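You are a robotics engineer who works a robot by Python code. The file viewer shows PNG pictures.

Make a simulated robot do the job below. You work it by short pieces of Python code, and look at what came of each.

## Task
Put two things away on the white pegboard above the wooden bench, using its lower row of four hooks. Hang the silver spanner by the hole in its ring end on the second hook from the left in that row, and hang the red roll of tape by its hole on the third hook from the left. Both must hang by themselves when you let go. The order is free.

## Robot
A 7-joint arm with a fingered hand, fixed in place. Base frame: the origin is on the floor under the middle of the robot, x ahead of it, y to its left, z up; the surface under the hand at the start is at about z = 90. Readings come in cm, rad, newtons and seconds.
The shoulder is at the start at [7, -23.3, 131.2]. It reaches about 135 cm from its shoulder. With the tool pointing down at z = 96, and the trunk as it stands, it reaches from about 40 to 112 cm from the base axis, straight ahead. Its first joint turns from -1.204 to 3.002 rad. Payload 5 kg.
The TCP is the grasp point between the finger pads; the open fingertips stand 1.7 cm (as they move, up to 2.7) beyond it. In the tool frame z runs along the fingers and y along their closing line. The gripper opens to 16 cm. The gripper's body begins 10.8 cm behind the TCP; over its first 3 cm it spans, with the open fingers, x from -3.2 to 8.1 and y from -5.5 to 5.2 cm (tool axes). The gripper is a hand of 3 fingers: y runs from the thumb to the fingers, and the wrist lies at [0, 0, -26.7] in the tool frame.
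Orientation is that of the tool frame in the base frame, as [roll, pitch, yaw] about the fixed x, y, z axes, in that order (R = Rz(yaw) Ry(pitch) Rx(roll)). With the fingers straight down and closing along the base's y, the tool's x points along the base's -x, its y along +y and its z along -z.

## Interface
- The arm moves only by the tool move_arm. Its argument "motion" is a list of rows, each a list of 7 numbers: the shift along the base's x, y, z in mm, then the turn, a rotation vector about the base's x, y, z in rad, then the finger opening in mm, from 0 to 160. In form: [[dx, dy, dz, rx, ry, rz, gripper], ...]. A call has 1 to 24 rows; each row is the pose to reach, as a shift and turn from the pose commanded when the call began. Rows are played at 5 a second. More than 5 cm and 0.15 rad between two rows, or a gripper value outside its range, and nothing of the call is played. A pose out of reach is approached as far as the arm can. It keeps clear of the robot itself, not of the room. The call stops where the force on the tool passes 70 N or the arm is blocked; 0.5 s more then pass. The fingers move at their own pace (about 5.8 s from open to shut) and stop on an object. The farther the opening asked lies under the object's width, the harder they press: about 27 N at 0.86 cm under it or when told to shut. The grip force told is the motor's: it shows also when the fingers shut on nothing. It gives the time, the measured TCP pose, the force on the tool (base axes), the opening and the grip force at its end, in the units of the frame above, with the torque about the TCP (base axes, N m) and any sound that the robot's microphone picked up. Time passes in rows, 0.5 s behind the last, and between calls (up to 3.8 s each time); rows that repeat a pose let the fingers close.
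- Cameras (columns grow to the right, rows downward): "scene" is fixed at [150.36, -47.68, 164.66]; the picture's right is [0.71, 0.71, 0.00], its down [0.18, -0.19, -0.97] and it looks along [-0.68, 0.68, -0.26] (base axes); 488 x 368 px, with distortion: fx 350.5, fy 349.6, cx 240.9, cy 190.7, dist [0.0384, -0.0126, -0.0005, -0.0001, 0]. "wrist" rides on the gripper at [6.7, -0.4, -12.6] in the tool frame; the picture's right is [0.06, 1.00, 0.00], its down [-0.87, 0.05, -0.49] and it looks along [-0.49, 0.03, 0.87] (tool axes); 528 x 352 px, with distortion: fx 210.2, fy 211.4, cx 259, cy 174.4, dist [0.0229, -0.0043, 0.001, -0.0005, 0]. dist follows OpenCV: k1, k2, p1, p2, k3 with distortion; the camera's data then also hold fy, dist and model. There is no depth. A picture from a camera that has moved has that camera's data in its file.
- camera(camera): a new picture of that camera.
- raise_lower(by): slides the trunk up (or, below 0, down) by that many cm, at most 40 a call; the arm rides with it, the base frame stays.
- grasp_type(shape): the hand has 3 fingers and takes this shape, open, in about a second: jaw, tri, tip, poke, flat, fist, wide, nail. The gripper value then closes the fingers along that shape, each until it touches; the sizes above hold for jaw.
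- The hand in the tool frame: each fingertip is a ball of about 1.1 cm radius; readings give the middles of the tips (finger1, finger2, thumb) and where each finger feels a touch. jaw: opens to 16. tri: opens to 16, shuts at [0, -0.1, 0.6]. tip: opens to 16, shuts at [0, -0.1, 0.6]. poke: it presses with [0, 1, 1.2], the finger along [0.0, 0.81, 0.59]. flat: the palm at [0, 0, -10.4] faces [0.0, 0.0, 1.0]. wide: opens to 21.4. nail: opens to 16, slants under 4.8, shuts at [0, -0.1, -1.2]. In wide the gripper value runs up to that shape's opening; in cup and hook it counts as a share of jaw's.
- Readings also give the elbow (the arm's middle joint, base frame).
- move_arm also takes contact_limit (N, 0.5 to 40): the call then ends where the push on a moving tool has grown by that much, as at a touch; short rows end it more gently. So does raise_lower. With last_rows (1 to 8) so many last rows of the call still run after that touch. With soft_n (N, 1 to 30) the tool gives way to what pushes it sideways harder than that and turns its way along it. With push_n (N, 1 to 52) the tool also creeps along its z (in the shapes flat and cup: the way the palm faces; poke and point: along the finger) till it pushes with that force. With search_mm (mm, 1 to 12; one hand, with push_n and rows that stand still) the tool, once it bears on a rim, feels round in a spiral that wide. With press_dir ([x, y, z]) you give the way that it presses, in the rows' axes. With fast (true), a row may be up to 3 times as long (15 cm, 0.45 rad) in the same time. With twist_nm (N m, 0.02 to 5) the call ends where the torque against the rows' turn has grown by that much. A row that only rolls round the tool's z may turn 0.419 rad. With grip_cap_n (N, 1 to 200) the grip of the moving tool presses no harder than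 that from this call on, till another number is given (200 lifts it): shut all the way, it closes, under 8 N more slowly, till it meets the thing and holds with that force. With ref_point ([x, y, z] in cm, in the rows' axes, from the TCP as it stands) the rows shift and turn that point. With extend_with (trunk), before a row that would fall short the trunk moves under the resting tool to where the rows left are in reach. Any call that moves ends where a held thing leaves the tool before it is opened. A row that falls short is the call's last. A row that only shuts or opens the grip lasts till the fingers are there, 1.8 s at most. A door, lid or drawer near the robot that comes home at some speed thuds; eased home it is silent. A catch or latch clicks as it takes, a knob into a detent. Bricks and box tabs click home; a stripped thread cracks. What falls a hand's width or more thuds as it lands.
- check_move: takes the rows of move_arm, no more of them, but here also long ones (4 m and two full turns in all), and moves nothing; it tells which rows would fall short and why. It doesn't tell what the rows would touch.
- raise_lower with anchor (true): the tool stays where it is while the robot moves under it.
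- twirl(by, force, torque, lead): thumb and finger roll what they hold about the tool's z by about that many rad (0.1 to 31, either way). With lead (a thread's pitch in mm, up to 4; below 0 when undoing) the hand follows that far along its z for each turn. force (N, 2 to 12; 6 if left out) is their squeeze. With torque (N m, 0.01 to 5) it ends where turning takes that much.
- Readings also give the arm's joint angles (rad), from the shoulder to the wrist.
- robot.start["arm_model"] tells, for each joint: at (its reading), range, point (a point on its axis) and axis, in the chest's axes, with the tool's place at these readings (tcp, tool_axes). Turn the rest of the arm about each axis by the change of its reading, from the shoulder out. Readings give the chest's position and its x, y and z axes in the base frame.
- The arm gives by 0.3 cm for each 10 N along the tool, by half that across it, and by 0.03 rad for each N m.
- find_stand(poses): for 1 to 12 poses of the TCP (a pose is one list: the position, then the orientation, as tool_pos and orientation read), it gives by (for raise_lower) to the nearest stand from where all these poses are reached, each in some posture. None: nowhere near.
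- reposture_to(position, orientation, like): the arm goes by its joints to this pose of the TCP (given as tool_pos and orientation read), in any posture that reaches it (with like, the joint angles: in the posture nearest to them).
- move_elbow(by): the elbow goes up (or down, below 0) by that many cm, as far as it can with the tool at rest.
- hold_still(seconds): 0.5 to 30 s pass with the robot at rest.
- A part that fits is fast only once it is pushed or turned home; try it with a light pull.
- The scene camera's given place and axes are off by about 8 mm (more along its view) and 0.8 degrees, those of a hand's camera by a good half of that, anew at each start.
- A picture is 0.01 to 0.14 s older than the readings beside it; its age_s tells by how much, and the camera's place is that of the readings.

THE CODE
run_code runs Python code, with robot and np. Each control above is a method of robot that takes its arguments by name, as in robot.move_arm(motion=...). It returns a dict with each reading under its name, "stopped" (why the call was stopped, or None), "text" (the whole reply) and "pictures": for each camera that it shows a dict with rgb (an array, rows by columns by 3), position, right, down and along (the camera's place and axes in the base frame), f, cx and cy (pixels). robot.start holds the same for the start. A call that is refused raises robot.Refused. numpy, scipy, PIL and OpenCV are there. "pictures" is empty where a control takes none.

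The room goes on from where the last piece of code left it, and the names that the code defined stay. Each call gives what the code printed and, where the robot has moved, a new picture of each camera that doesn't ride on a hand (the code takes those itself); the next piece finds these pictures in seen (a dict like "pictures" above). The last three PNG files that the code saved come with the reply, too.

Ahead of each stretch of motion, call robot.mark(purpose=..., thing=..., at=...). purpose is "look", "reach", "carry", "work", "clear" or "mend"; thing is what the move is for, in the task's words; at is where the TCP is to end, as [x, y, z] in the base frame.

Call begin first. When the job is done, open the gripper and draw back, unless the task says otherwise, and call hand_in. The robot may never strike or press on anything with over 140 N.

Request:
begin()

```text
The code runs in /workdir/runs/start0.
clock: 0.0
tool_pos: [54.14, 22.64, 160.67]
orientation: [-3.141, -0.002, 3.141]
wrist_force: [-0.4, -0.4, 0.2]
wrist_torque: [-0.01, -0.01, 0.0]
finger_gap: 16.01
finger_force: 0.0
shape: jaw
fingertips: [[1.47, 8.97, 0.69], [-1.53, 9.04, 0.76], [-0.04, -9.22, 0.53]]
joint angles: [2.957, -0.257, -2.265, 1.251, -1.389, 1.588, 1.084]
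elbow: [19.39, -6.33, 183.34]
trunk travel left (down, up): [-70.2, 23.8]
chest position: [0.23, -0.05, 131.13]
chest axes: [[1.0, -0.0002, -0.0025], [0.0002, 1.0, 0.0002], [0.0025, -0.0002, 1.0]]
at 0 s; pictures: scene
```

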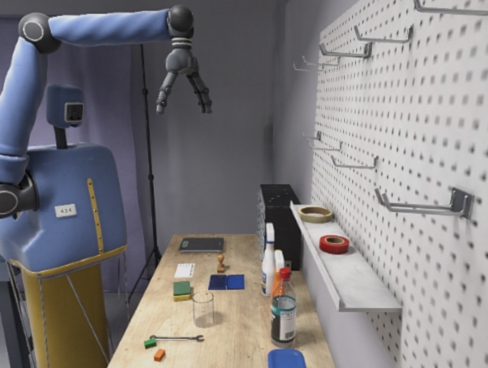

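```python
from PIL import Image
import cv2
print({k:v for k,v in robot.start.items() if k not in('pictures','text')})
r=robot.camera(camera='scene'); S=r['pictures']['scene']
print({k:v for k,v in S.items() if k!='rgb'})
r=robot.camera(camera='wrist'); W0=r['pictures']['wrist']
print({k:v for k,v in W0.items() if k!='rgb'})
def save(p,name,s=3,box=None):
    im=Image.fromarray(p['rgb'] if isinstance(p,dict) else p)
    if box: im=im.crop(box)
    im.resize((int(im.width*s),int(im.height*s)),Image.BICUBIC).save(name)
save(S,'s.png');save(W0,'w.png')
```

```text
{'stopped': None, 'clock': 0.0, 'tool_pos': [54.14, 22.64, 160.67], 'orientation': [-3.141, -0.002, 3.141], 'wrist_force': [-0.4, -0.4, 0.2], 'wrist_torque': [-0.01, -0.01, 0.0], 'finger_gap': 16.01, 'finger_force': 0.0, 'shape': 'jaw', 'fingertips': [[1.47, 8.97, 0.69], [-1.53, 9.04, 0.76], [-0.04, -9.22, 0.53]], 'joint angles': [2.957, -0.257, -2.265, 1.251, -1.389, 1.588, 1.084], 'elbow': [19.39, -6.33, 183.34], 'trunk travel left (down, up)': [-70.2, 23.8], 'chest position': [0.23, -0.05, 131.13], 'chest axes': [[1.0, -0.0002, -0.0025], [0.0002, 1.0, 0.0002], [0.0025, -0.0002, 1.0]], 'arm_model': {'at': [2.95589, -0.25709, -2.26579, 1.2514, -1.38946, 1.58808, 1.08437], 'range': [[-1.15192, 2.96706], [-0.40143, 2.56563], [-2.56563, 2.56563], [0.03491, 2.51327], [-1.46608, 1.46608], [-2.00713, 2.00713], [-3.00197, 3.00197]], 'point': [[6.67, -14.49, 0.07], [6.67, -23.29, 0.08], [9.63, -19.0, 16.1], [18.8, -6.2, 52.32], [44.99, 27.13, 56.31], [53.32, 22.73, 56.51], [53.34, 22.73, 51.01]], 'axis': [[0.0, -1.0, 0.0002], [0.9833, 0.0, -0.1821], [0.1761, 0.2544, 0.9509], [-0.7849, 0.6193, -0.0204], [-0.0194, 0.0083, 0.9998], [0.4676, 0.8839, 0.0017], [0.0041, -0.0003, -1.0]], 'slides': [False, False, False, False, False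, False, False], 'tcp': [53.43, 22.72, 29.84], 'tool_axes': [[-1.0, 0.0002, -0.0041], [0.0002, 1.0, -0.0002], [0.0041, -0.0003, -1.0]]}}
{'position': array([150.36, -47.68, 164.66]), 'right': array([0.709 , 0.7052, 0.    ]), 'down': array([ 0.1845, -0.1855, -0.9652]), 'along': array([-0.6806,  0.6843, -0.2616]), 'f': 350.5, 'cx': 240.9, 'cy': 190.7, 'fy': 349.6, 'dist': array([ 0.0384, -0.0126, -0.0005, -0.0001,  0.    ]), 'model': 'radial', 'age_s': 0.117}
{'position': array([ 47.67,  22.11, 173.45]), 'right': array([-6.120e-02,  9.981e-01,  8.000e-04]), 'down': array([0.87  , 0.053 , 0.4903]), 'along': array([ 0.4894,  0.0307, -0.8715]), 'f': 210.2, 'cx': 259.0, 'cy': 174.4, 'fy': 211.4, 'dist': array([ 0.0229, -0.0043,  0.001 , -0.0005,  0.    ]), 'model': 'radial', 'age_s': 0.127}
at 0 s; pictures: s.png, w.png
```

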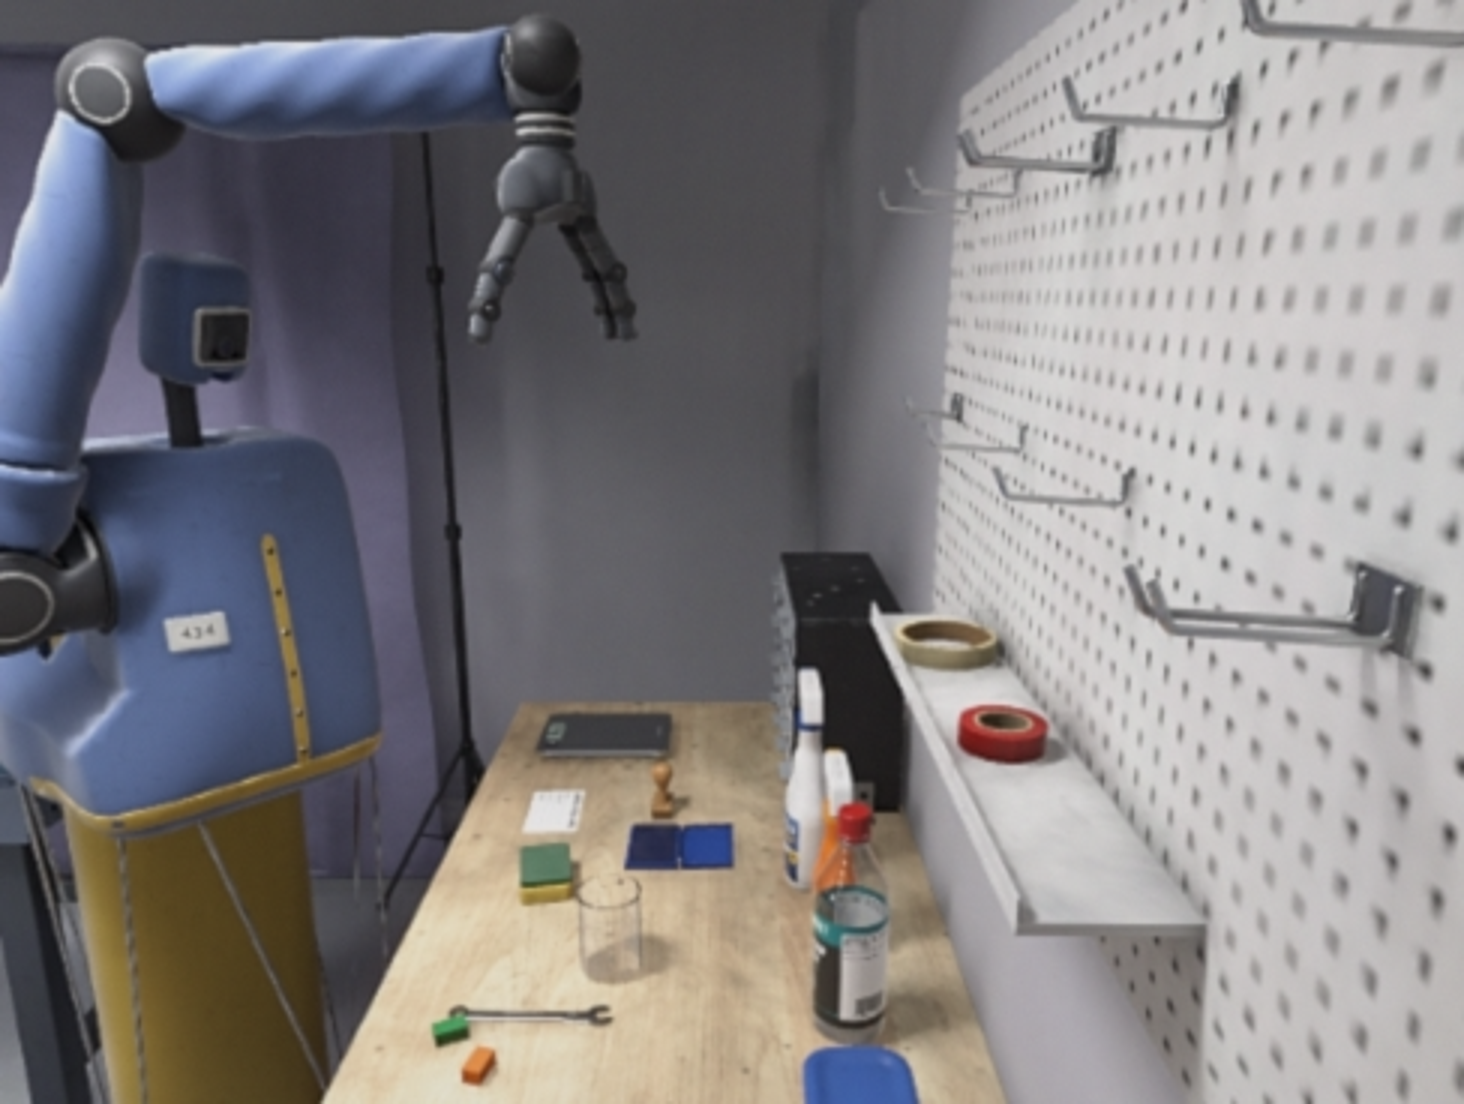

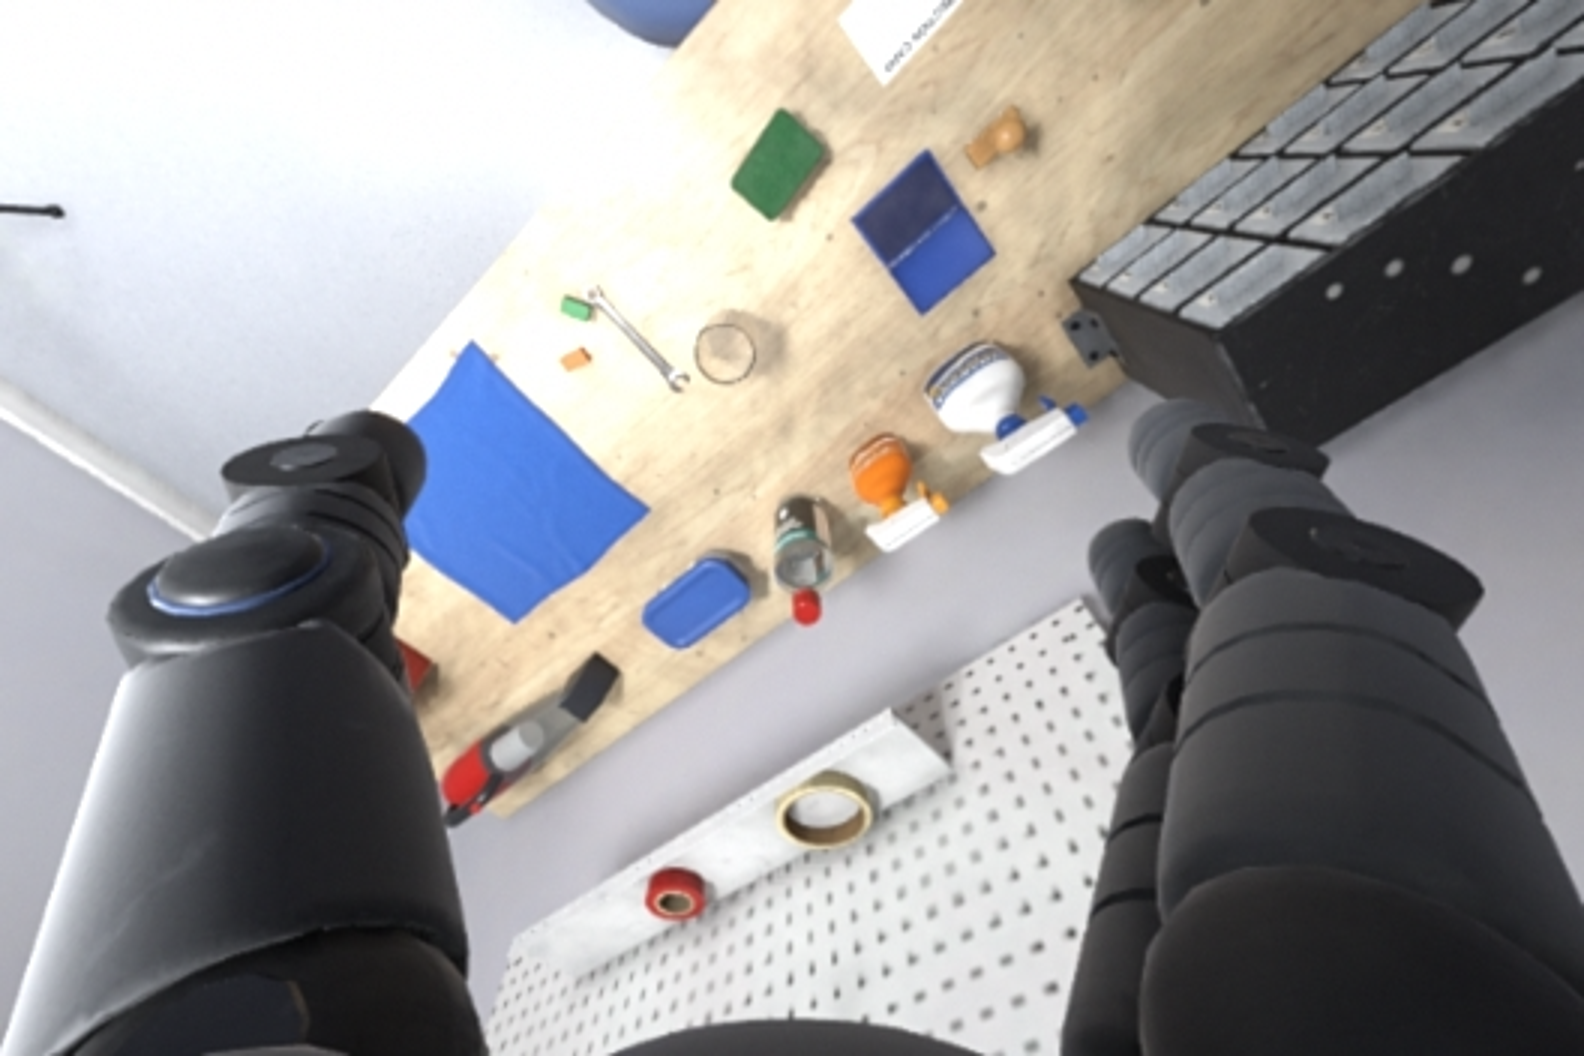

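```python
from scipy.spatial.transform import Rotation as Rot
np.set_printoptions(precision=2,suppress=True)
def KK(p): return np.array([[p['f'],0,p['cx']],[0,p['fy'],p['cy']],[0,0,1.]])
def Rc(p): return np.array([p['right'],p['down'],p['along']],float)
def ray(p,u,v):
    n=cv2.undistortPoints(np.array([[[u,v]]],float),KK(p),np.array(p['dist'],float))[0,0]
    d=Rc(p).T@np.array([n[0],n[1],1]);return np.array(p['position'],float),d/np.linalg.norm(d)
def proj(p,X):
    X=np.atleast_2d(np.array(X,float));c=(X-p['position'])@Rc(p).T
    return cv2.projectPoints(c,np.zeros(3),np.zeros(3),KK(p),np.array(p['dist'],float))[0][:,0]
def onz(p,u,v,z):
    o,d=ray(p,u,v);return o+d*(z-o[2])/d[2]
def tri(*obs):
    A=np.zeros((3,3));b=np.zeros(3);rs=[]
    for p,u,v in obs:
        o,d=ray(p,u,v);M=np.eye(3)-np.outer(d,d);A+=M;b+=M@o;rs.append((o,M))
    X=np.linalg.solve(A,b);return X,[round(float(np.linalg.norm(M@(X-o))),2) for o,M in rs]
def c3(u,v,s=3,box=(0,0)): return ((u+.5)/s-.5+box[0],(v+.5)/s-.5+box[1])
pairs={'red':((1003,720),(675,902)),'tan':((947,632),(825,813)),'ring':((459,1013),(595,296)),'open':((598,1015),(677,380)),'green':((450,1027),(575,307)),'orange':((478,1062),(575,359)),'cap':((855,812),(806,609)),'glass':((609,888),(724,353)),'shelfRback':((1203,927),(573,978)),'shelfRfront':((1019,907),(513,940)),'shelfLfront':((874,603),(890,708)),'pad1':((627,868),(852,219)),'pad2':((733,866),(923,315)),'pad3':((731,824),(995,254))}
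for k,(a,b) in pairs.items(): print(k,*tri((S,*c3(*a)),(W0,*c3(*b))))
# average several for noise
def avg(cam,n=8):
    ps=[robot.camera(camera=cam)['pictures'][cam] for i in range(n)]
    p=dict(ps[-1]);p['rgb']=np.mean([q['rgb'] for q in ps],0).round().astype(np.uint8);return p
S=avg('scene');W0=avg('wrist')
print(robot.camera(camera='wrist')['text'])
save(S,'s.png',7,(285,110,488,270));save(W0,'w.png',12,(175,80,265,145));save(S,'s2.png',12,(135,285,225,368))
```

```text
red [115.23  15.6  134.78] [0.2, 0.2]
tan [100.94  30.1  134.48] [0.39, 0.39]
ring [63.15  0.33 90.64] [0.11, 0.11]
open [73.38 10.45 90.28] [0.33, 0.33]
green [64.69 -1.93 91.06] [0.37, 0.37]
orange [71.17 -2.64 91.06] [0.3, 0.3]
cap [ 92.48  28.49 114.07] [0.44, 0.44]
glass [67.05 17.34 99.51] [0.37, 0.37]
shelfRback [134.17   2.84 133.08] [0.19, 0.19]
shelfRfront [126.78  -2.98 133.2 ] [0.63, 0.63]
shelfLfront [ 88.74  35.01 133.29] [0.81, 0.81]
pad1 [52.81 31.64 89.95] [0.38, 0.38]
pad2 [62.98 41.74 90.28] [0.14, 0.14]
pad3 [55.39 49.09 90.69] [0.15, 0.15]
taken
at 0 s; pictures: s.png, w.png, s2.png
```

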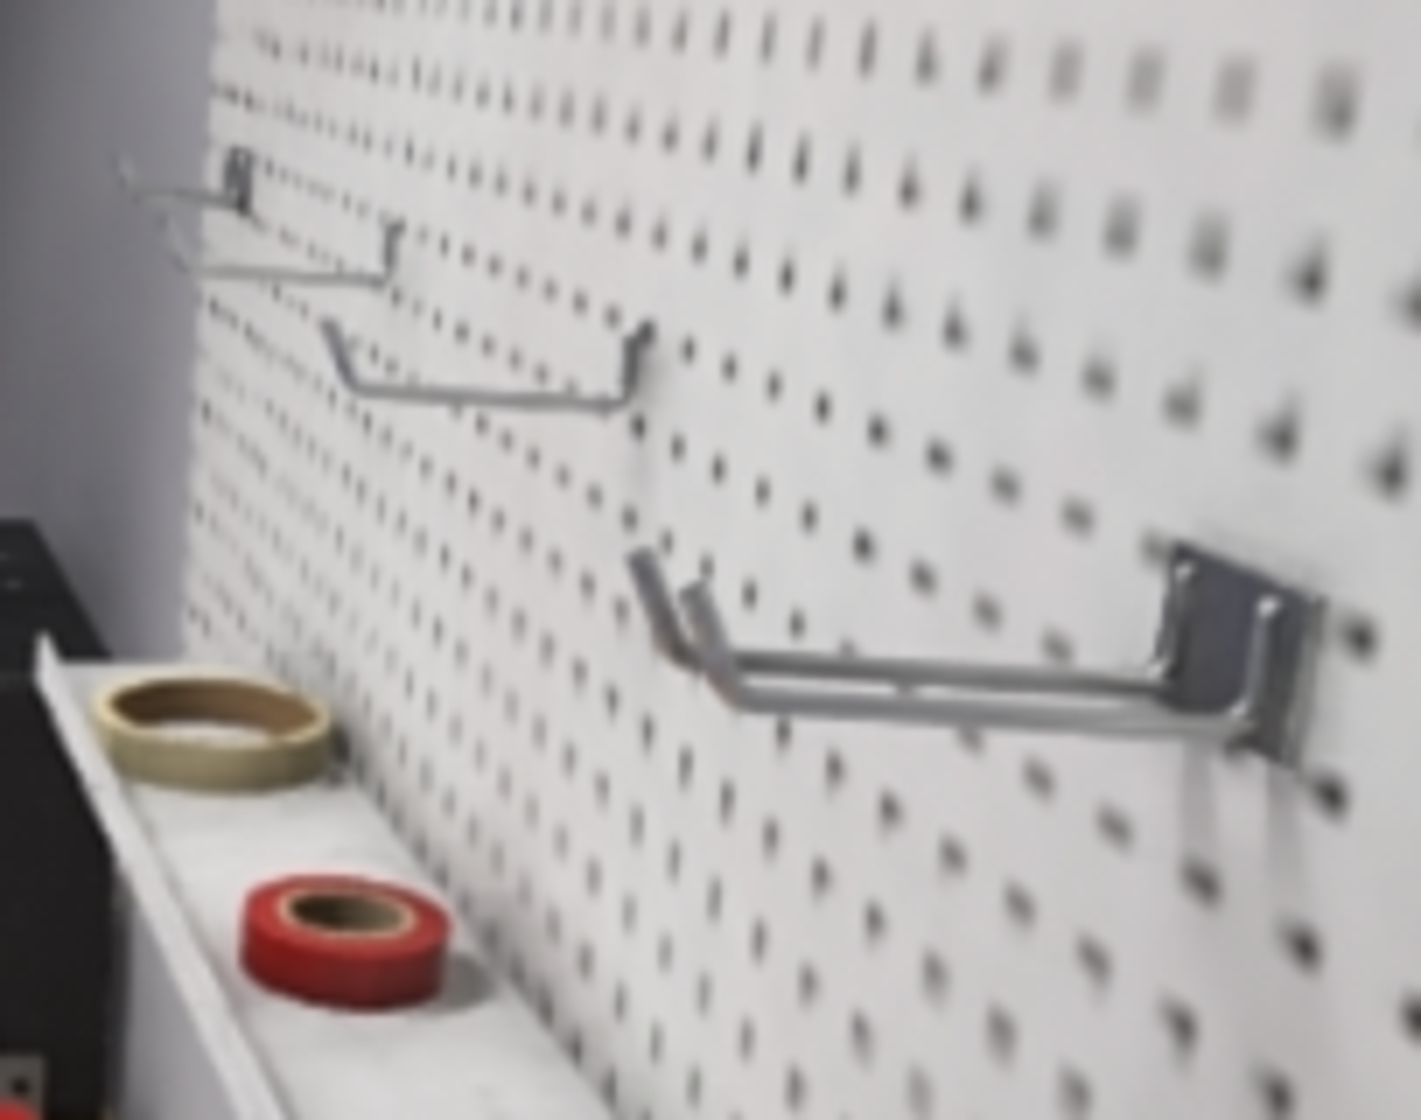

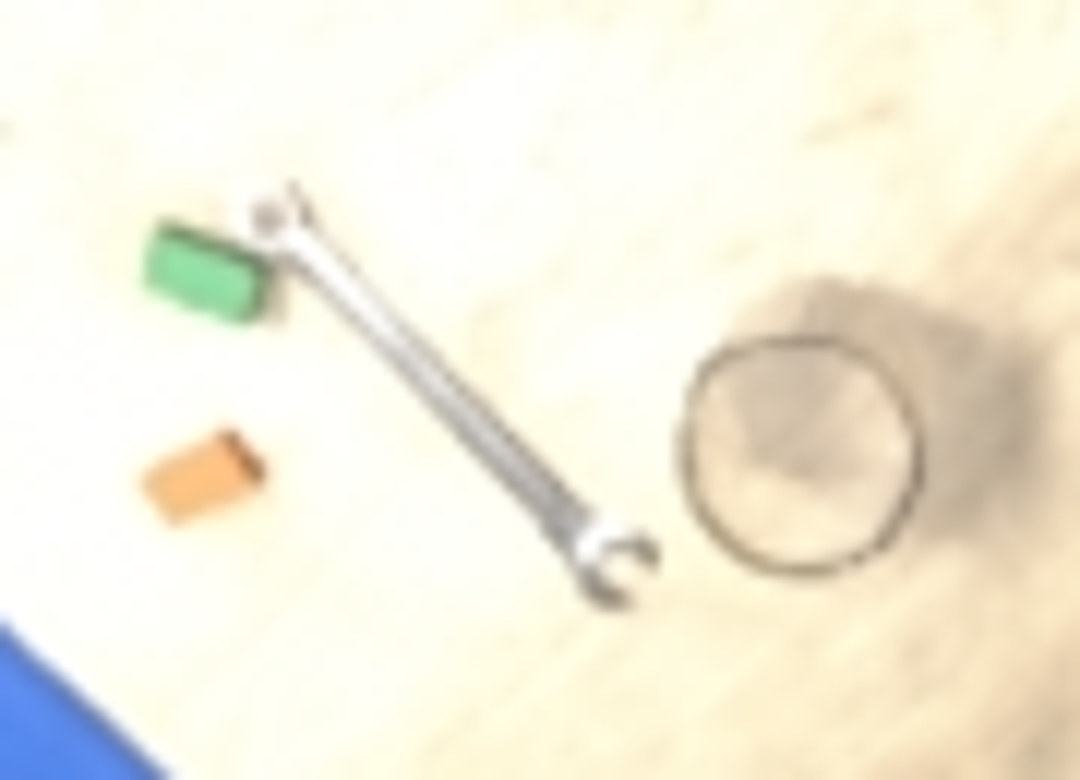

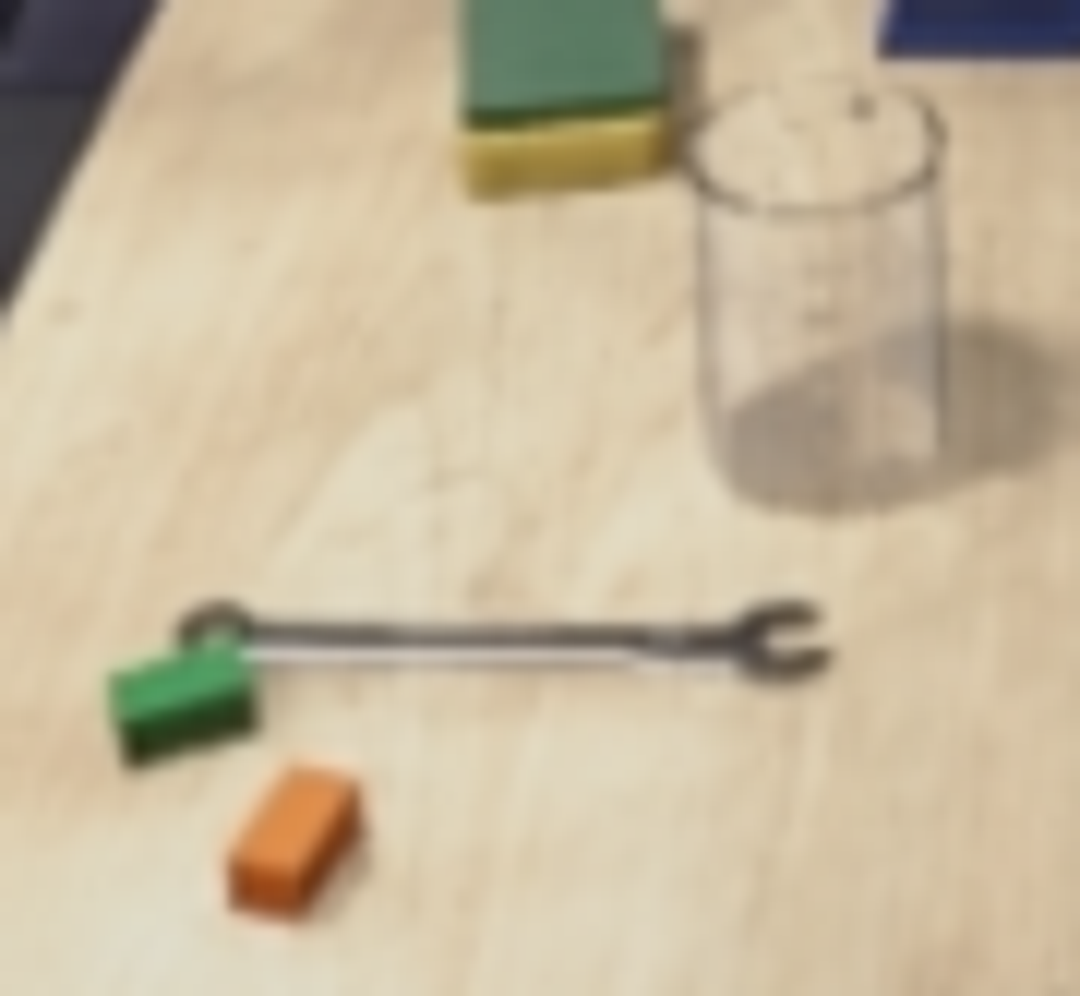

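```python
A=np.array([1,1,0])/2**.5;B=np.array([-1,1,0])/2**.5;Z=np.array([0,0,1.])
M=np.array([A,B,Z])
def abz(X): return np.asarray(X)@M.T
def xyz(q): return np.asarray(q,float)@M
def onpl(p,u,v,n,c):
    o,d=ray(p,u,v);return o+d*(c-o@n)/(d@n)
bx=(285,110)
hk={1:[(243,152),(238,205),(135,188),(118,155)],2:[(398,228),(385,280),(190,268),(168,222)],3:[(647,328),(622,405),(357,390),(327,320)],4:[(1280,600),(1240,725),(738,700),(690,590)]}
for k,v in hk.items():
    b0=abz(onpl(S,*c3(*v[0],7,bx),A,96.9));print(k,b0,[abz(onpl(S,*c3(*q,7,bx),B,b0[1])) for q in v[1:]])
for q in [(243,920),(449,925),(287,912),(408,915),(347,875),(350,962)]: print(abz(onz(S,*c3(*q,7,bx),134.8)))
print(abz(S['position']))
for k,(a,b) in pairs.items(): print(k,abz(tri((S,*c3(*a)),(W0,*c3(*b)))[0]))
save(S,'s.png',14,(292,120,392,180));save(W0,'w.png',6,(155,220,335,345))
```

```text
1 [ 96.9  -31.44 154.1 ] [array([ 96.82, -31.44, 151.79]), array([ 92.26, -31.44, 152.55]), array([ 91.45, -31.44, 153.99])]
2 [ 96.9  -55.76 153.87] [array([ 96.59, -55.76, 152.08]), array([ 89.88, -55.76, 152.52]), array([ 89.04, -55.76, 154.1 ])]
3 [ 96.9  -78.2  154.19] [array([ 96.47, -78.2 , 152.2 ]), array([ 89.71, -78.2 , 152.61]), array([ 88.82, -78.2 , 154.42])]
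4 [  96.9  -103.62  154.25] [array([  96.63, -103.62,  152.24]), array([  88.91, -103.62,  152.64]), array([  87.98, -103.62,  154.42])]
[ 89.44 -70.87 134.8 ]
[ 95.55 -71.22 134.8 ]
[ 90.92 -70.25 134.8 ]
[ 94.54 -70.47 134.8 ]
[ 93.51 -67.28 134.8 ]
[ 91.88 -73.91 134.8 ]
[  72.61 -140.04  164.66]
red [ 92.51 -70.44 134.78]
tan [ 92.66 -50.09 134.48]
ring [ 44.89 -44.42  90.64]
open [ 59.28 -44.5   90.28]
green [ 44.38 -47.11  91.06]
orange [ 48.46 -52.19  91.06]
cap [ 85.53 -45.25 114.07]
glass [ 59.67 -35.15  99.51]
shelfRback [ 96.89 -92.86 133.08]
shelfRfront [ 87.54 -91.75 133.2 ]
shelfLfront [ 87.51 -38.   133.29]
pad1 [ 59.71 -14.97  89.95]
pad2 [ 74.05 -15.02  90.28]
pad3 [73.87 -4.45 90.69]
at 0 s; pictures: s.png, w.png
```

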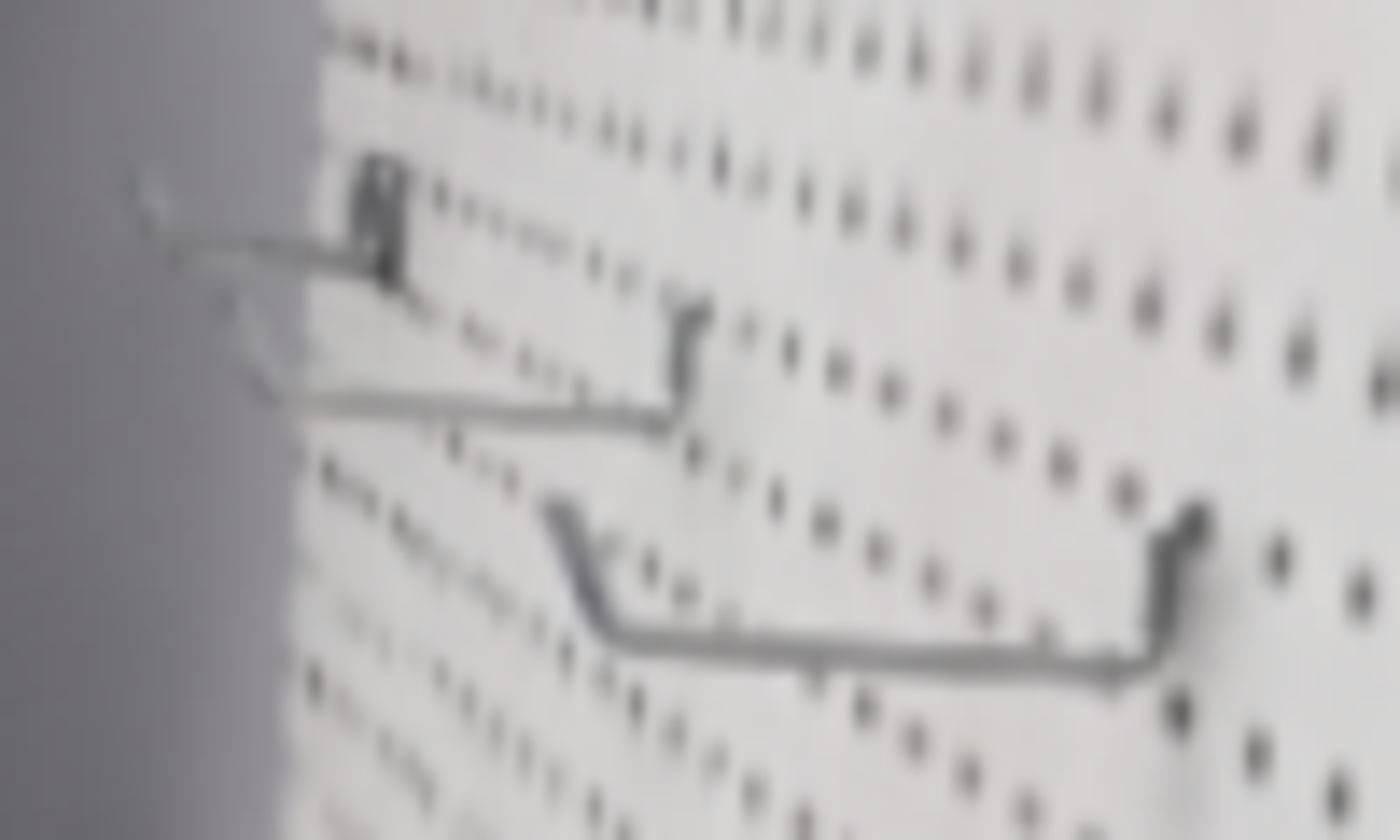

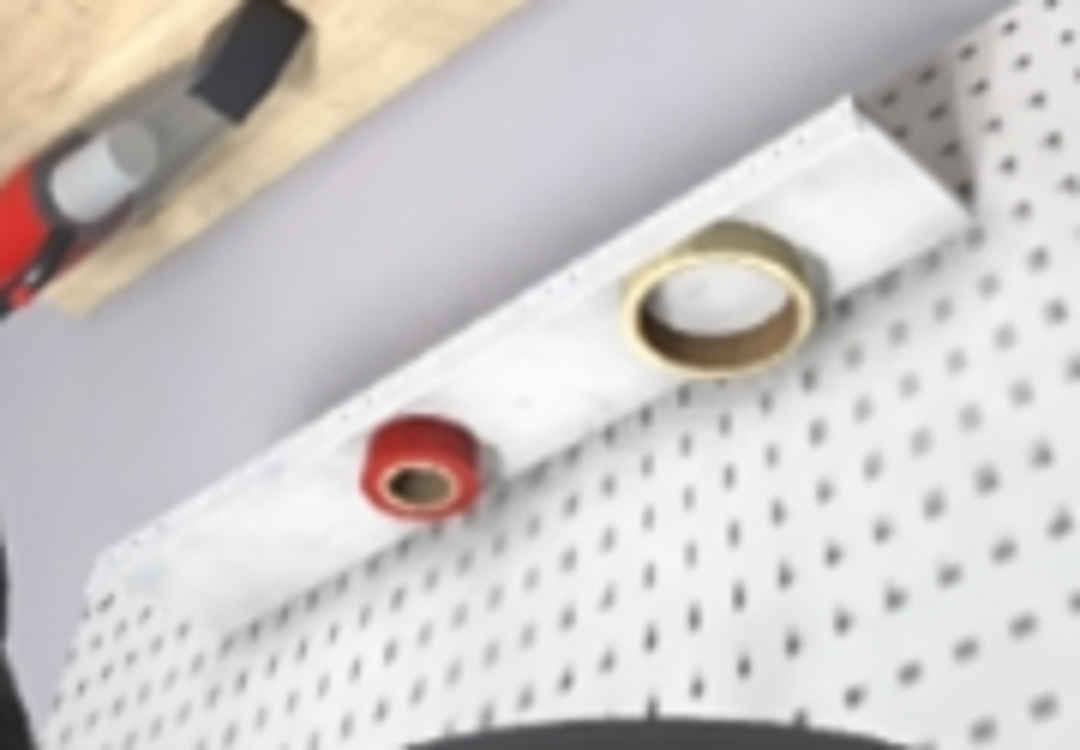

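```python
from scipy.spatial.transform import Slerp
from scipy.optimize import least_squares
AM=robot.start['arm_model']
lo,hi=np.array(AM['range']).T
def fk(q,chest=np.array([0.23,-0.05,131.13]),CA=np.array(robot.start['chest axes']).T):
    R=np.eye(3);t=np.zeros(3);pts=[]
    for i in range(7):
        p=np.array(AM['point'][i]);ax=np.array(AM['axis'][i]);ax/=np.linalg.norm(ax)
        pts.append(chest+CA@(R@p+t))
        Ri=Rot.from_rotvec(ax*(q[i]-AM['at'][i])).as_matrix()
        t=t+R@(p-Ri@p);R=R@Ri
    return chest+CA@(R@np.array(AM['tcp'])+t),CA@R@np.array(AM['tool_axes']).T,np.array(pts)
def ik(P,R,q0,dz=0,w=0.02):
    ch=np.array([0.23,-0.05,131.13+dz])
    def f(q):
        p,r,_=fk(q,ch);return np.r_[p-P,30*Rot.from_matrix(r@R.T).as_rotvec(),w*(q-q0)]
    s=least_squares(f,np.clip(q0,lo+1e-3,hi-1e-3),bounds=(lo,hi));return s.x,np.linalg.norm(s.fun[:6])
def Rtool(th,yaw=0,roll=0):
    # camera on top, tool pitched th deg below horizontal towards the board
    t=np.radians(th);z=A*np.cos(t)-Z*np.sin(t);x=A*np.sin(t)+Z*np.cos(t)
    return Rot.from_rotvec(Z*np.radians(yaw)).as_matrix()@np.array([x,np.cross(z,x),z]).T@Rot.from_rotvec([0,0,np.radians(roll)]).as_matrix()
def eul(R): return Rot.from_matrix(R).as_euler('xyz')
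def Rof(r): return Rot.from_euler('xyz',r['orientation']).as_matrix()
q0=np.array(robot.start['joint angles'])
print(fk(q0))
Pg=xyz([51.4,-44.45,92]);Rg=Rtool(90,180)
poses={'grasp':(Pg,Rg),'hang55':(xyz([83,-55.8,152]),Rtool(55)),'hang30':(xyz([86,-55.8,148]),Rtool(30)),'hang10':(xyz([90,-55.8,146]),Rtool(10)),'tape':(xyz([92.3,-70.4,135]),Rtool(60)),'tapehang':(xyz([90,-78.2,153]),Rtool(0)),'tapehang2':(xyz([92,-78.2,152]),Rtool(-20))}
rng=np.random.default_rng(0)
for k,(P,R) in poses.items():
    print(k,robot.find_stand(poses=[list(map(float,np.r_[P,eul(R)]))])['text'])
    for dz in (0,20):
        out=[]
        for i in range(7):
            q,e=ik(P,R,q0 if i==0 else rng.uniform(lo,hi),dz)
            if e<0.1: print('  ',dz,i,q,fk(q,np.array([0.23,-0.05,131.13+dz]))[2][3])
P0=np.array(robot.start['tool_pos']);R0=Rof(robot.start)
print(robot.check_move(motion=[list(map(float,np.r_[(Pg-P0)*10,Rot.from_matrix(Rg@R0.T).as_rotvec(),30]))]))
```

```text
(array([ 53.69,  22.69, 160.91]), array([[-1., -0.,  0.],
       [-0.,  1.,  0.],
       [-0.,  0., -1.]]), array([[  6.9 , -14.54, 131.18],
       [  6.9 , -23.34, 131.19],
       [  9.88, -19.06, 147.21],
       [ 19.1 ,  -6.27, 183.42],
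       [ 45.28,  27.07, 187.4 ],
       [ 53.61,  22.68, 187.58],
       [ 53.62,  22.69, 182.08]]))
grasp by: 0.0
   0 0 [ 2.12  0.05 -2.41  1.9  -0.67  0.3   0.96] [ 56.19 -23.73 158.37]
   0 5 [ 1.6   0.31 -1.68  1.83 -1.47  0.    0.73] [ 61.5  -36.97 132.51]
   20 0 [ 1.84 -0.03 -2.54  1.74 -0.58  0.12  0.92] [ 61.82 -19.25 162.85]
   20 2 [ 1.23  0.3  -1.6   1.64 -1.47 -0.33  0.54] [ 58.58 -36.27 132.99]
   20 5 [ 1.25  0.3  -1.62  1.64 -1.44 -0.31  0.55] [ 58.88 -36.23 133.85]
hang55 by: 20.0
hang30 by: 0.0
   0 4 [ 2.07  0.29 -1.65  1.35 -0.75  0.05 -2.65] [ 55.32 -35.62 157.13]
   20 0 [ 1.26  0.12 -0.65  1.43 -1.2  -0.68  3.  ] [ 61.14 -27.64 136.74]
   20 1 [ 1.26  0.12 -0.65  1.43 -1.2  -0.68  3.  ] [ 61.14 -27.64 136.74]
   20 4 [ 1.08 -0.27 -0.03  1.37 -1.47 -1.17  2.65] [ 56.43  -8.44 128.97]
   20 5 [ 1.26  0.12 -0.65  1.43 -1.2  -0.68  3.  ] [ 61.14 -27.64 136.74]
hang10 by: 0.0
   0 2 [ 2.01  0.32 -1.81  1.47 -0.25 -0.21 -2.66] [ 56.52 -37.8  153.47]
   0 6 [ 1.33  0.1  -0.63  1.41 -0.85 -0.6   2.82] [ 62.15 -26.75 120.96]
   20 1 [ 1.37  0.34 -1.24  1.53 -0.36 -0.42  3.  ] [ 60.18 -38.86 141.75]
   20 2 [ 0.82 -0.4   0.05  1.49 -0.8  -0.96  1.85] [ 47.35  -1.56 118.65]
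   20 3 [ 2.17  0.06 -2.57  1.53  0.35 -0.41 -2.32] [ 55.09 -24.53 180.25]
   20 5 [ 0.82 -0.4   0.05  1.49 -0.8  -0.96  1.85] [ 47.35  -1.56 118.65]
tape by: None
   0 3 [ 2.02 -0.22 -2.57  0.38 -0.5   1.12 -2.52] [ 57.28  -8.97 151.77]
   0 4 [ 2.02 -0.22 -2.57  0.38 -0.5   1.12 -2.52] [ 57.28  -8.97 151.77]
   0 5 [ 1.7  -0.37  0.29  0.31  0.58 -1.52  0.55] [ 58.66  -3.95 141.82]
   0 6 [ 1.7  -0.37  0.29  0.32  0.57 -1.52  0.55] [ 58.69  -3.93 141.63]
   20 0 [ 1.74 -0.28 -1.95  0.1  -1.13  0.6   2.97] [ 59.46  -4.64 158.69]
   20 1 [ 1.66 -0.21 -0.43  0.03 -1.11 -0.78  2.21] [ 61.   -10.2  159.53]
   20 3 [ 1.7  -0.35  1.01  0.03  1.11 -0.78 -0.15] [ 60.07  -7.29 160.35]
   20 4 [ 1.42 -0.23  0.04  0.45 -0.98 -1.32  1.99] [ 61.61 -10.84 146.8 ]
solution.py:74: UserWarning: Gimbal lock detected. Setting third angle to zero since it is not possible to uniquely determine all angles.
tapehang by: 10.0
   0 0 [ 1.64  0.34 -1.15  1.05 -0.43  0.03  2.99] [ 60.72 -38.94 136.48]
   0 1 [ 1.4  -0.4   0.7   0.99 -0.77 -1.02  1.43] [ 59.31  -3.65 125.34]
   0 2 [ 1.4  -0.4   0.7   0.99 -0.77 -1.02  1.43] [ 59.31  -3.65 125.34]
   0 3 [ 1.4   0.1  -0.38  0.99 -0.79 -0.3   2.41] [ 62.7  -27.81 125.27]
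   0 5 [ 1.4  -0.4   0.7   0.99 -0.77 -1.02  1.43] [ 59.31  -3.65 125.34]
   20 0 [ 1.39  0.39 -1.15  1.17 -0.27  0.    2.85] [ 59.68 -41.29 143.35]
   20 3 [ 1.13  0.11 -0.35  1.11 -0.7  -0.26  2.25] [ 58.96 -28.12 130.32]
   20 4 [ 1.08 -0.18  0.2   1.08 -0.87 -0.59  1.81] [ 57.61 -14.13 128.55]
   20 5 [ 1.13 -0.35  0.55  1.07 -0.89 -0.81  1.52] [ 56.48  -5.77 131.13]
   20 6 [ 2.05 -0.37  2.57  1.07  0.9  -0.8  -1.47] [ 55.58  -5.15 172.8 ]
tapehang2 by: 0.0
   0 1 [ 1.36  0.2  -0.76  1.02 -0.23  0.08  2.57] [ 61.77 -31.94 122.02]
   0 2 [ 1.89  0.26 -2.13  0.98  0.58 -0.09 -2.62] [ 59.82 -34.9  146.48]
   0 3 [ 2.01  0.16 -2.52  0.95  0.73 -0.27 -2.33] [ 58.7  -29.87 152.22]
   0 4 [ 1.39  0.23 -0.87  1.03 -0.16  0.1   2.67] [ 61.76 -33.55 123.75]
   0 5 [ 1.89  0.26 -2.13  0.98  0.58 -0.09 -2.63] [ 59.83 -34.93 146.43]
   0 6 [ 1.69  0.33 -1.64  1.02  0.32  0.06 -3.  ] [ 60.92 -37.83 137.53]
   20 2 [ 1.04  0.05 -0.35  1.02 -0.44  0.12  2.09] [ 57.22 -24.58 125.97]
   20 5 [ 1.12 -0.4   0.74  0.91 -0.94 -0.46  1.26] [ 55.61  -3.75 130.86]
   20 6 [ 1.54  0.31 -1.82  0.99  0.59  0.04 -3.  ] [ 61.48 -36.91 148.81]
{'stopped': None, 'text': 'every row is in reach\nfingertips at the last pose, as now bent (base frame): [[60.3, 10.3, 91.4], [62.4, 12.4, 91.4], [74.2, -1.6, 91.6]]', 'every row is in reach': '', 'fingertips at the last pose, as now bent (base frame)': [[60.3, 10.3, 91.4], [62.4, 12.4, 91.4], [74.2, -1.6, 91.6]], 'pictures': {}}
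at 0 s; pictures: scene
```

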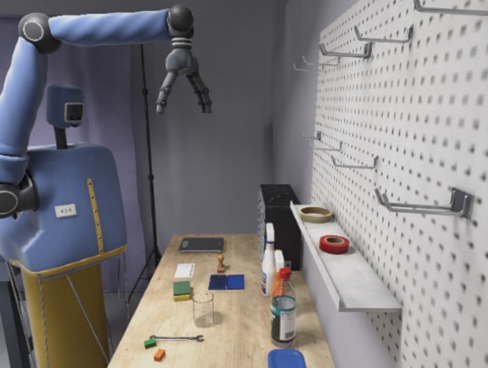

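```python
import warnings;warnings.filterwarnings('ignore')
def ikm(P,R,q0,dz=0):
    ch=np.array([0.23,-0.05,131.13+dz])
    def f(q):
        p,r,_=fk(q,ch);m=np.minimum(q-lo,hi-q)
        return np.r_[p-P,30*Rot.from_matrix(r@R.T).as_rotvec(),0.5*np.maximum(0,0.5-m),0.01*(q-q0)]
    s=least_squares(f,np.clip(q0,lo+1e-3,hi-1e-3),bounds=(lo,hi),max_nfev=200);return s.x,round(np.linalg.norm(s.fun[:6]),2),round(np.minimum(s.x-lo,hi-s.x).min(),2)
def fs(*ps): return robot.find_stand(poses=[list(map(float,np.r_[P,eul(R)])) for P,R in ps])['text']
qu=np.array([2.1,0.1,-2.2,1.2,-0.6,0.4,-2.6])
for th in (55,45,40,30,15):
    R=Rtool(th);P=xyz([89,-55.8,154.3])-R@np.array([6.5,0,1])
    for dz in (0,15): print('span',th,dz,*ikm(P,R,qu,dz))
    print(fs((P,R)))
for th in (65,60,50,45,35):
  for yaw in (0,-15):
    R=Rtool(th,yaw);P=xyz([92.5,-70.4,134.4])-R@np.array([0,0,.6])
    for dz in (0,15): print('tape',th,yaw,dz,*ikm(P,R,qu,dz))
    print(fs((P,R)))
```

```text
span 55 0 [ 2.37  0.01 -2.12  0.99 -0.82  0.76 -2.56] 0.0 0.41
span 55 15 [ 2.24  0.11 -2.07  1.23 -0.75  0.49 -2.5 ] 0.0 0.5
by: 20.0
span 45 0 [ 2.34  0.14 -2.04  1.19 -0.68  0.51 -2.47] 0.0 0.53
span 45 15 [ 2.22  0.19 -2.06  1.38 -0.59  0.28 -2.44] 0.0 0.5
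by: 20.0
span 40 0 [ 2.32  0.19 -2.01  1.27 -0.62  0.39 -2.45] 0.0 0.55
span 40 15 [ 2.2   0.23 -2.05  1.44 -0.53  0.18 -2.44] 0.0 0.52
by: 10.0
span 30 0 [ 2.27  0.26 -1.98  1.4  -0.49  0.17 -2.43] 0.0 0.57
span 30 15 [ 2.15  0.29 -2.04  1.53 -0.38 -0.02 -2.47] 0.0 0.53
by: 0.0
span 15 0 [ 2.18  0.33 -1.97  1.51 -0.26 -0.11 -2.5 ] 0.0 0.51
span 15 15 [ 2.08  0.32 -2.1   1.61 -0.08 -0.27 -2.55] 0.0 0.45
by: 0.0
tape 65 0 0 [ 2.   -0.25 -2.57  0.33 -0.64  1.16 -2.63] 1.8 0.0
tape 65 0 15 [ 1.91 -0.22 -2.53  0.45 -0.59  0.99 -2.61] 0.02 0.03
by: None
tape 65 -15 0 [ 2.02 -0.28 -2.57  0.34 -0.76  1.06 -2.48] 1.65 0.0
tape 65 -15 15 [ 1.91 -0.25 -2.45  0.43 -0.8   0.86 -2.53] 0.02 0.11
by: None
tape 60 0 0 [ 2.02 -0.22 -2.56  0.4  -0.5   1.11 -2.52] 0.02 0.01
tape 60 0 15 [ 1.94 -0.12 -2.34  0.61 -0.65  0.78 -2.7 ] 0.01 0.23
by: None
tape 60 -15 0 [ 2.05 -0.25 -2.52  0.42 -0.71  0.97 -2.43] 0.02 0.05
tape 60 -15 15 [ 1.92 -0.14 -2.19  0.61 -0.87  0.57 -2.62] 0.01 0.26
by: 20.0
tape 50 0 0 [ 2.07 -0.03 -2.23  0.72 -0.59  0.71 -2.65] 0.0 0.33
tape 50 0 15 [ 1.96  0.03 -2.2   0.88 -0.53  0.5  -2.65] 0.0 0.35
by: 20.0
tape 50 -15 0 [ 2.07 -0.05 -2.11  0.75 -0.81  0.47 -2.56] 0.0 0.36
tape 50 -15 15 [ 1.94  0.03 -2.08  0.92 -0.73  0.26 -2.53] 0.0 0.43
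by: 20.0
tape 45 0 0 [ 2.08  0.04 -2.18  0.85 -0.52  0.58 -2.62] 0.0 0.38
tape 45 0 15 [ 1.95  0.09 -2.18  0.97 -0.44  0.39 -2.63] 0.0 0.37
by: 10.0
tape 45 -15 0 [ 2.07  0.03 -2.06  0.89 -0.74  0.33 -2.51] 0.0 0.43
tape 45 -15 15 [ 1.94  0.08 -2.06  1.02 -0.65  0.14 -2.51] 0.0 0.48
by: 10.0
tape 35 0 0 [ 2.06  0.16 -2.13  1.03 -0.37  0.36 -2.58] 0.0 0.42
tape 35 0 15 [ 1.93  0.18 -2.16  1.11 -0.27  0.21 -2.62] 0.0 0.38
by: 10.0
tape 35 -15 0 [ 2.08  0.13 -2.07  1.09 -0.56  0.11 -2.43] 0.0 0.5
tape 35 -15 15 [ 1.92  0.16 -2.07  1.18 -0.48 -0.06 -2.48] 0.0 0.5
by: 10.0
at 0 s; pictures: scene
```

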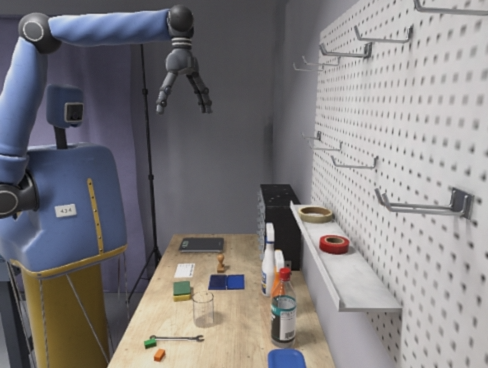

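```python
st={'P':P0.copy(),'R':R0.copy(),'g':160.,'r':robot.start}
def show(r):
    R=Rof(r);P=np.array(r['tool_pos']);st['r']=r
    print(r['text']);print('abz',abz(P),'tool x',abz(R[:,0]).round(3).tolist(),'z',abz(R[:,2]).round(3).tolist())
def sync(r):
    st['P']=np.array(r['tool_pos']);st['R']=Rof(r);st['r']=r
def rows_of(poses):
    return [list(map(float,np.r_[(P-st['P'])*10,Rot.from_matrix(R@st['R'].T).as_rotvec(),g])) for P,R,g in poses]
def ease(n,k=0.25):
    t=(np.arange(n)+.5)/n;v=np.minimum(1,np.minimum(t,1-t)/k) if k>0 else np.ones(n);return np.cumsum(v)/v.sum()
def line(P1,R1,n,g=None,P_=None,R_=None,k=0.25):
    P_=st['P'] if P_ is None else P_;R_=st['R'] if R_ is None else R_;g=st['g'] if g is None else g
    rv=Rot.from_matrix(R1@R_.T).as_rotvec()
    return [(P_+(P1-P_)*s,Rot.from_rotvec(rv*s).as_matrix()@R_,g) for s in ease(n,k)]
def play(poses,**kw):
    r=robot.move_arm(motion=rows_of(poses),**kw)
    if r['stopped'] or 'push_n' in kw or 'soft_n' in kw: sync(r)
    else: st['P'],st['R']=poses[-1][0].copy(),poses[-1][1].copy()
    st['g']=poses[-1][2];show(r)
    print('cmd-meas',abz(st['P']-r['tool_pos']),np.degrees(abz(Rot.from_matrix(st['R']@Rof(r).T).as_rotvec())))
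    return r
def L(x): return [round(float(v),2) for v in x]
robot.mark(purpose='reach',thing='silver spanner',at=L(xyz([51.4,-44.45,91])))
r=robot.grasp_type(shape='nail');show(r)
ps=line(xyz([51.4,-44.45,104]),Rg,24,g=28)
c=robot.check_move(motion=rows_of(ps));print(c['text'])
if 'every row' in c['text']:
    r=play(ps);W1=avg('wrist',4);save(W1,'w.png',3)
```

```text
clock: 0.9
tool_pos: [54.1, 22.65, 160.7]
orientation: [-3.141, -0.002, 3.141]
wrist_force: [-0.7, -0.2, 0.3]
wrist_torque: [0.01, -0.02, 0.02]
finger_gap: 16.01
finger_force: 0.1
shape: nail
fingertips: [[1.47, 8.97, 0.69], [-1.53, 9.04, 0.76], [-0.04, -9.22, 0.53]]
joint angles: [2.957, -0.258, -2.267, 1.251, -1.388, 1.592, 1.084]
elbow: [19.35, -6.3, 183.18]
trunk travel left (down, up): [-70.2, 23.8]
chest position: [0.23, -0.05, 131.13]
chest axes: [[1.0, 0.0, -0.0025], [0.0, 1.0, 0.0002], [0.0025, -0.0002, 1.0]]
abz [ 54.27 -22.24 160.7 ] tool x [-0.707, 0.708, 0.002] z [-0.002, 0.001, -1.0]
every row is in reach
fingertips at the last pose, as now bent (base frame): [[60.3, 10.3, 103.4], [62.4, 12.4, 103.4], [74.2, -1.6, 103.6]]
clock: 6.9
tool_pos: [67.64, 5.13, 104.12]
orientation: [-3.141, 0.0, -2.358]
wrist_force: [-0.7, -0.2, 0.0]
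wrist_torque: [-0.01, -0.02, -0.01]
finger_gap: 2.88
finger_force: 0.0
shape: nail
fingertips: [[1.49, 2.45, -1.14], [-1.49, 2.5, -1.06], [-0.02, -2.56, -1.27]]
joint angles: [2.206, 0.168, -2.206, 1.927, -0.89, 0.417, 0.92]
elbow: [53.1, -29.52, 162.53]
joints allow a turn about the tool's z of: [2.094, -4.014]
trunk travel left (down, up): [-70.2, 23.8]
chest position: [0.56, -0.31, 131.19]
chest axes: [[1.0, 0.0, -0.0045], [0.0, 1.0, 0.0019], [0.0045, -0.0019, 1.0]]
abz [ 51.46 -44.2  104.12] tool x [-1.0, 0.002, -0.0] z [-0.0, -0.001, -1.0]
cmd-meas [-0.06 -0.25 -0.12] [ 0.03 -0.    0.1 ]
at 7 s; pictures: scene, w.png
```

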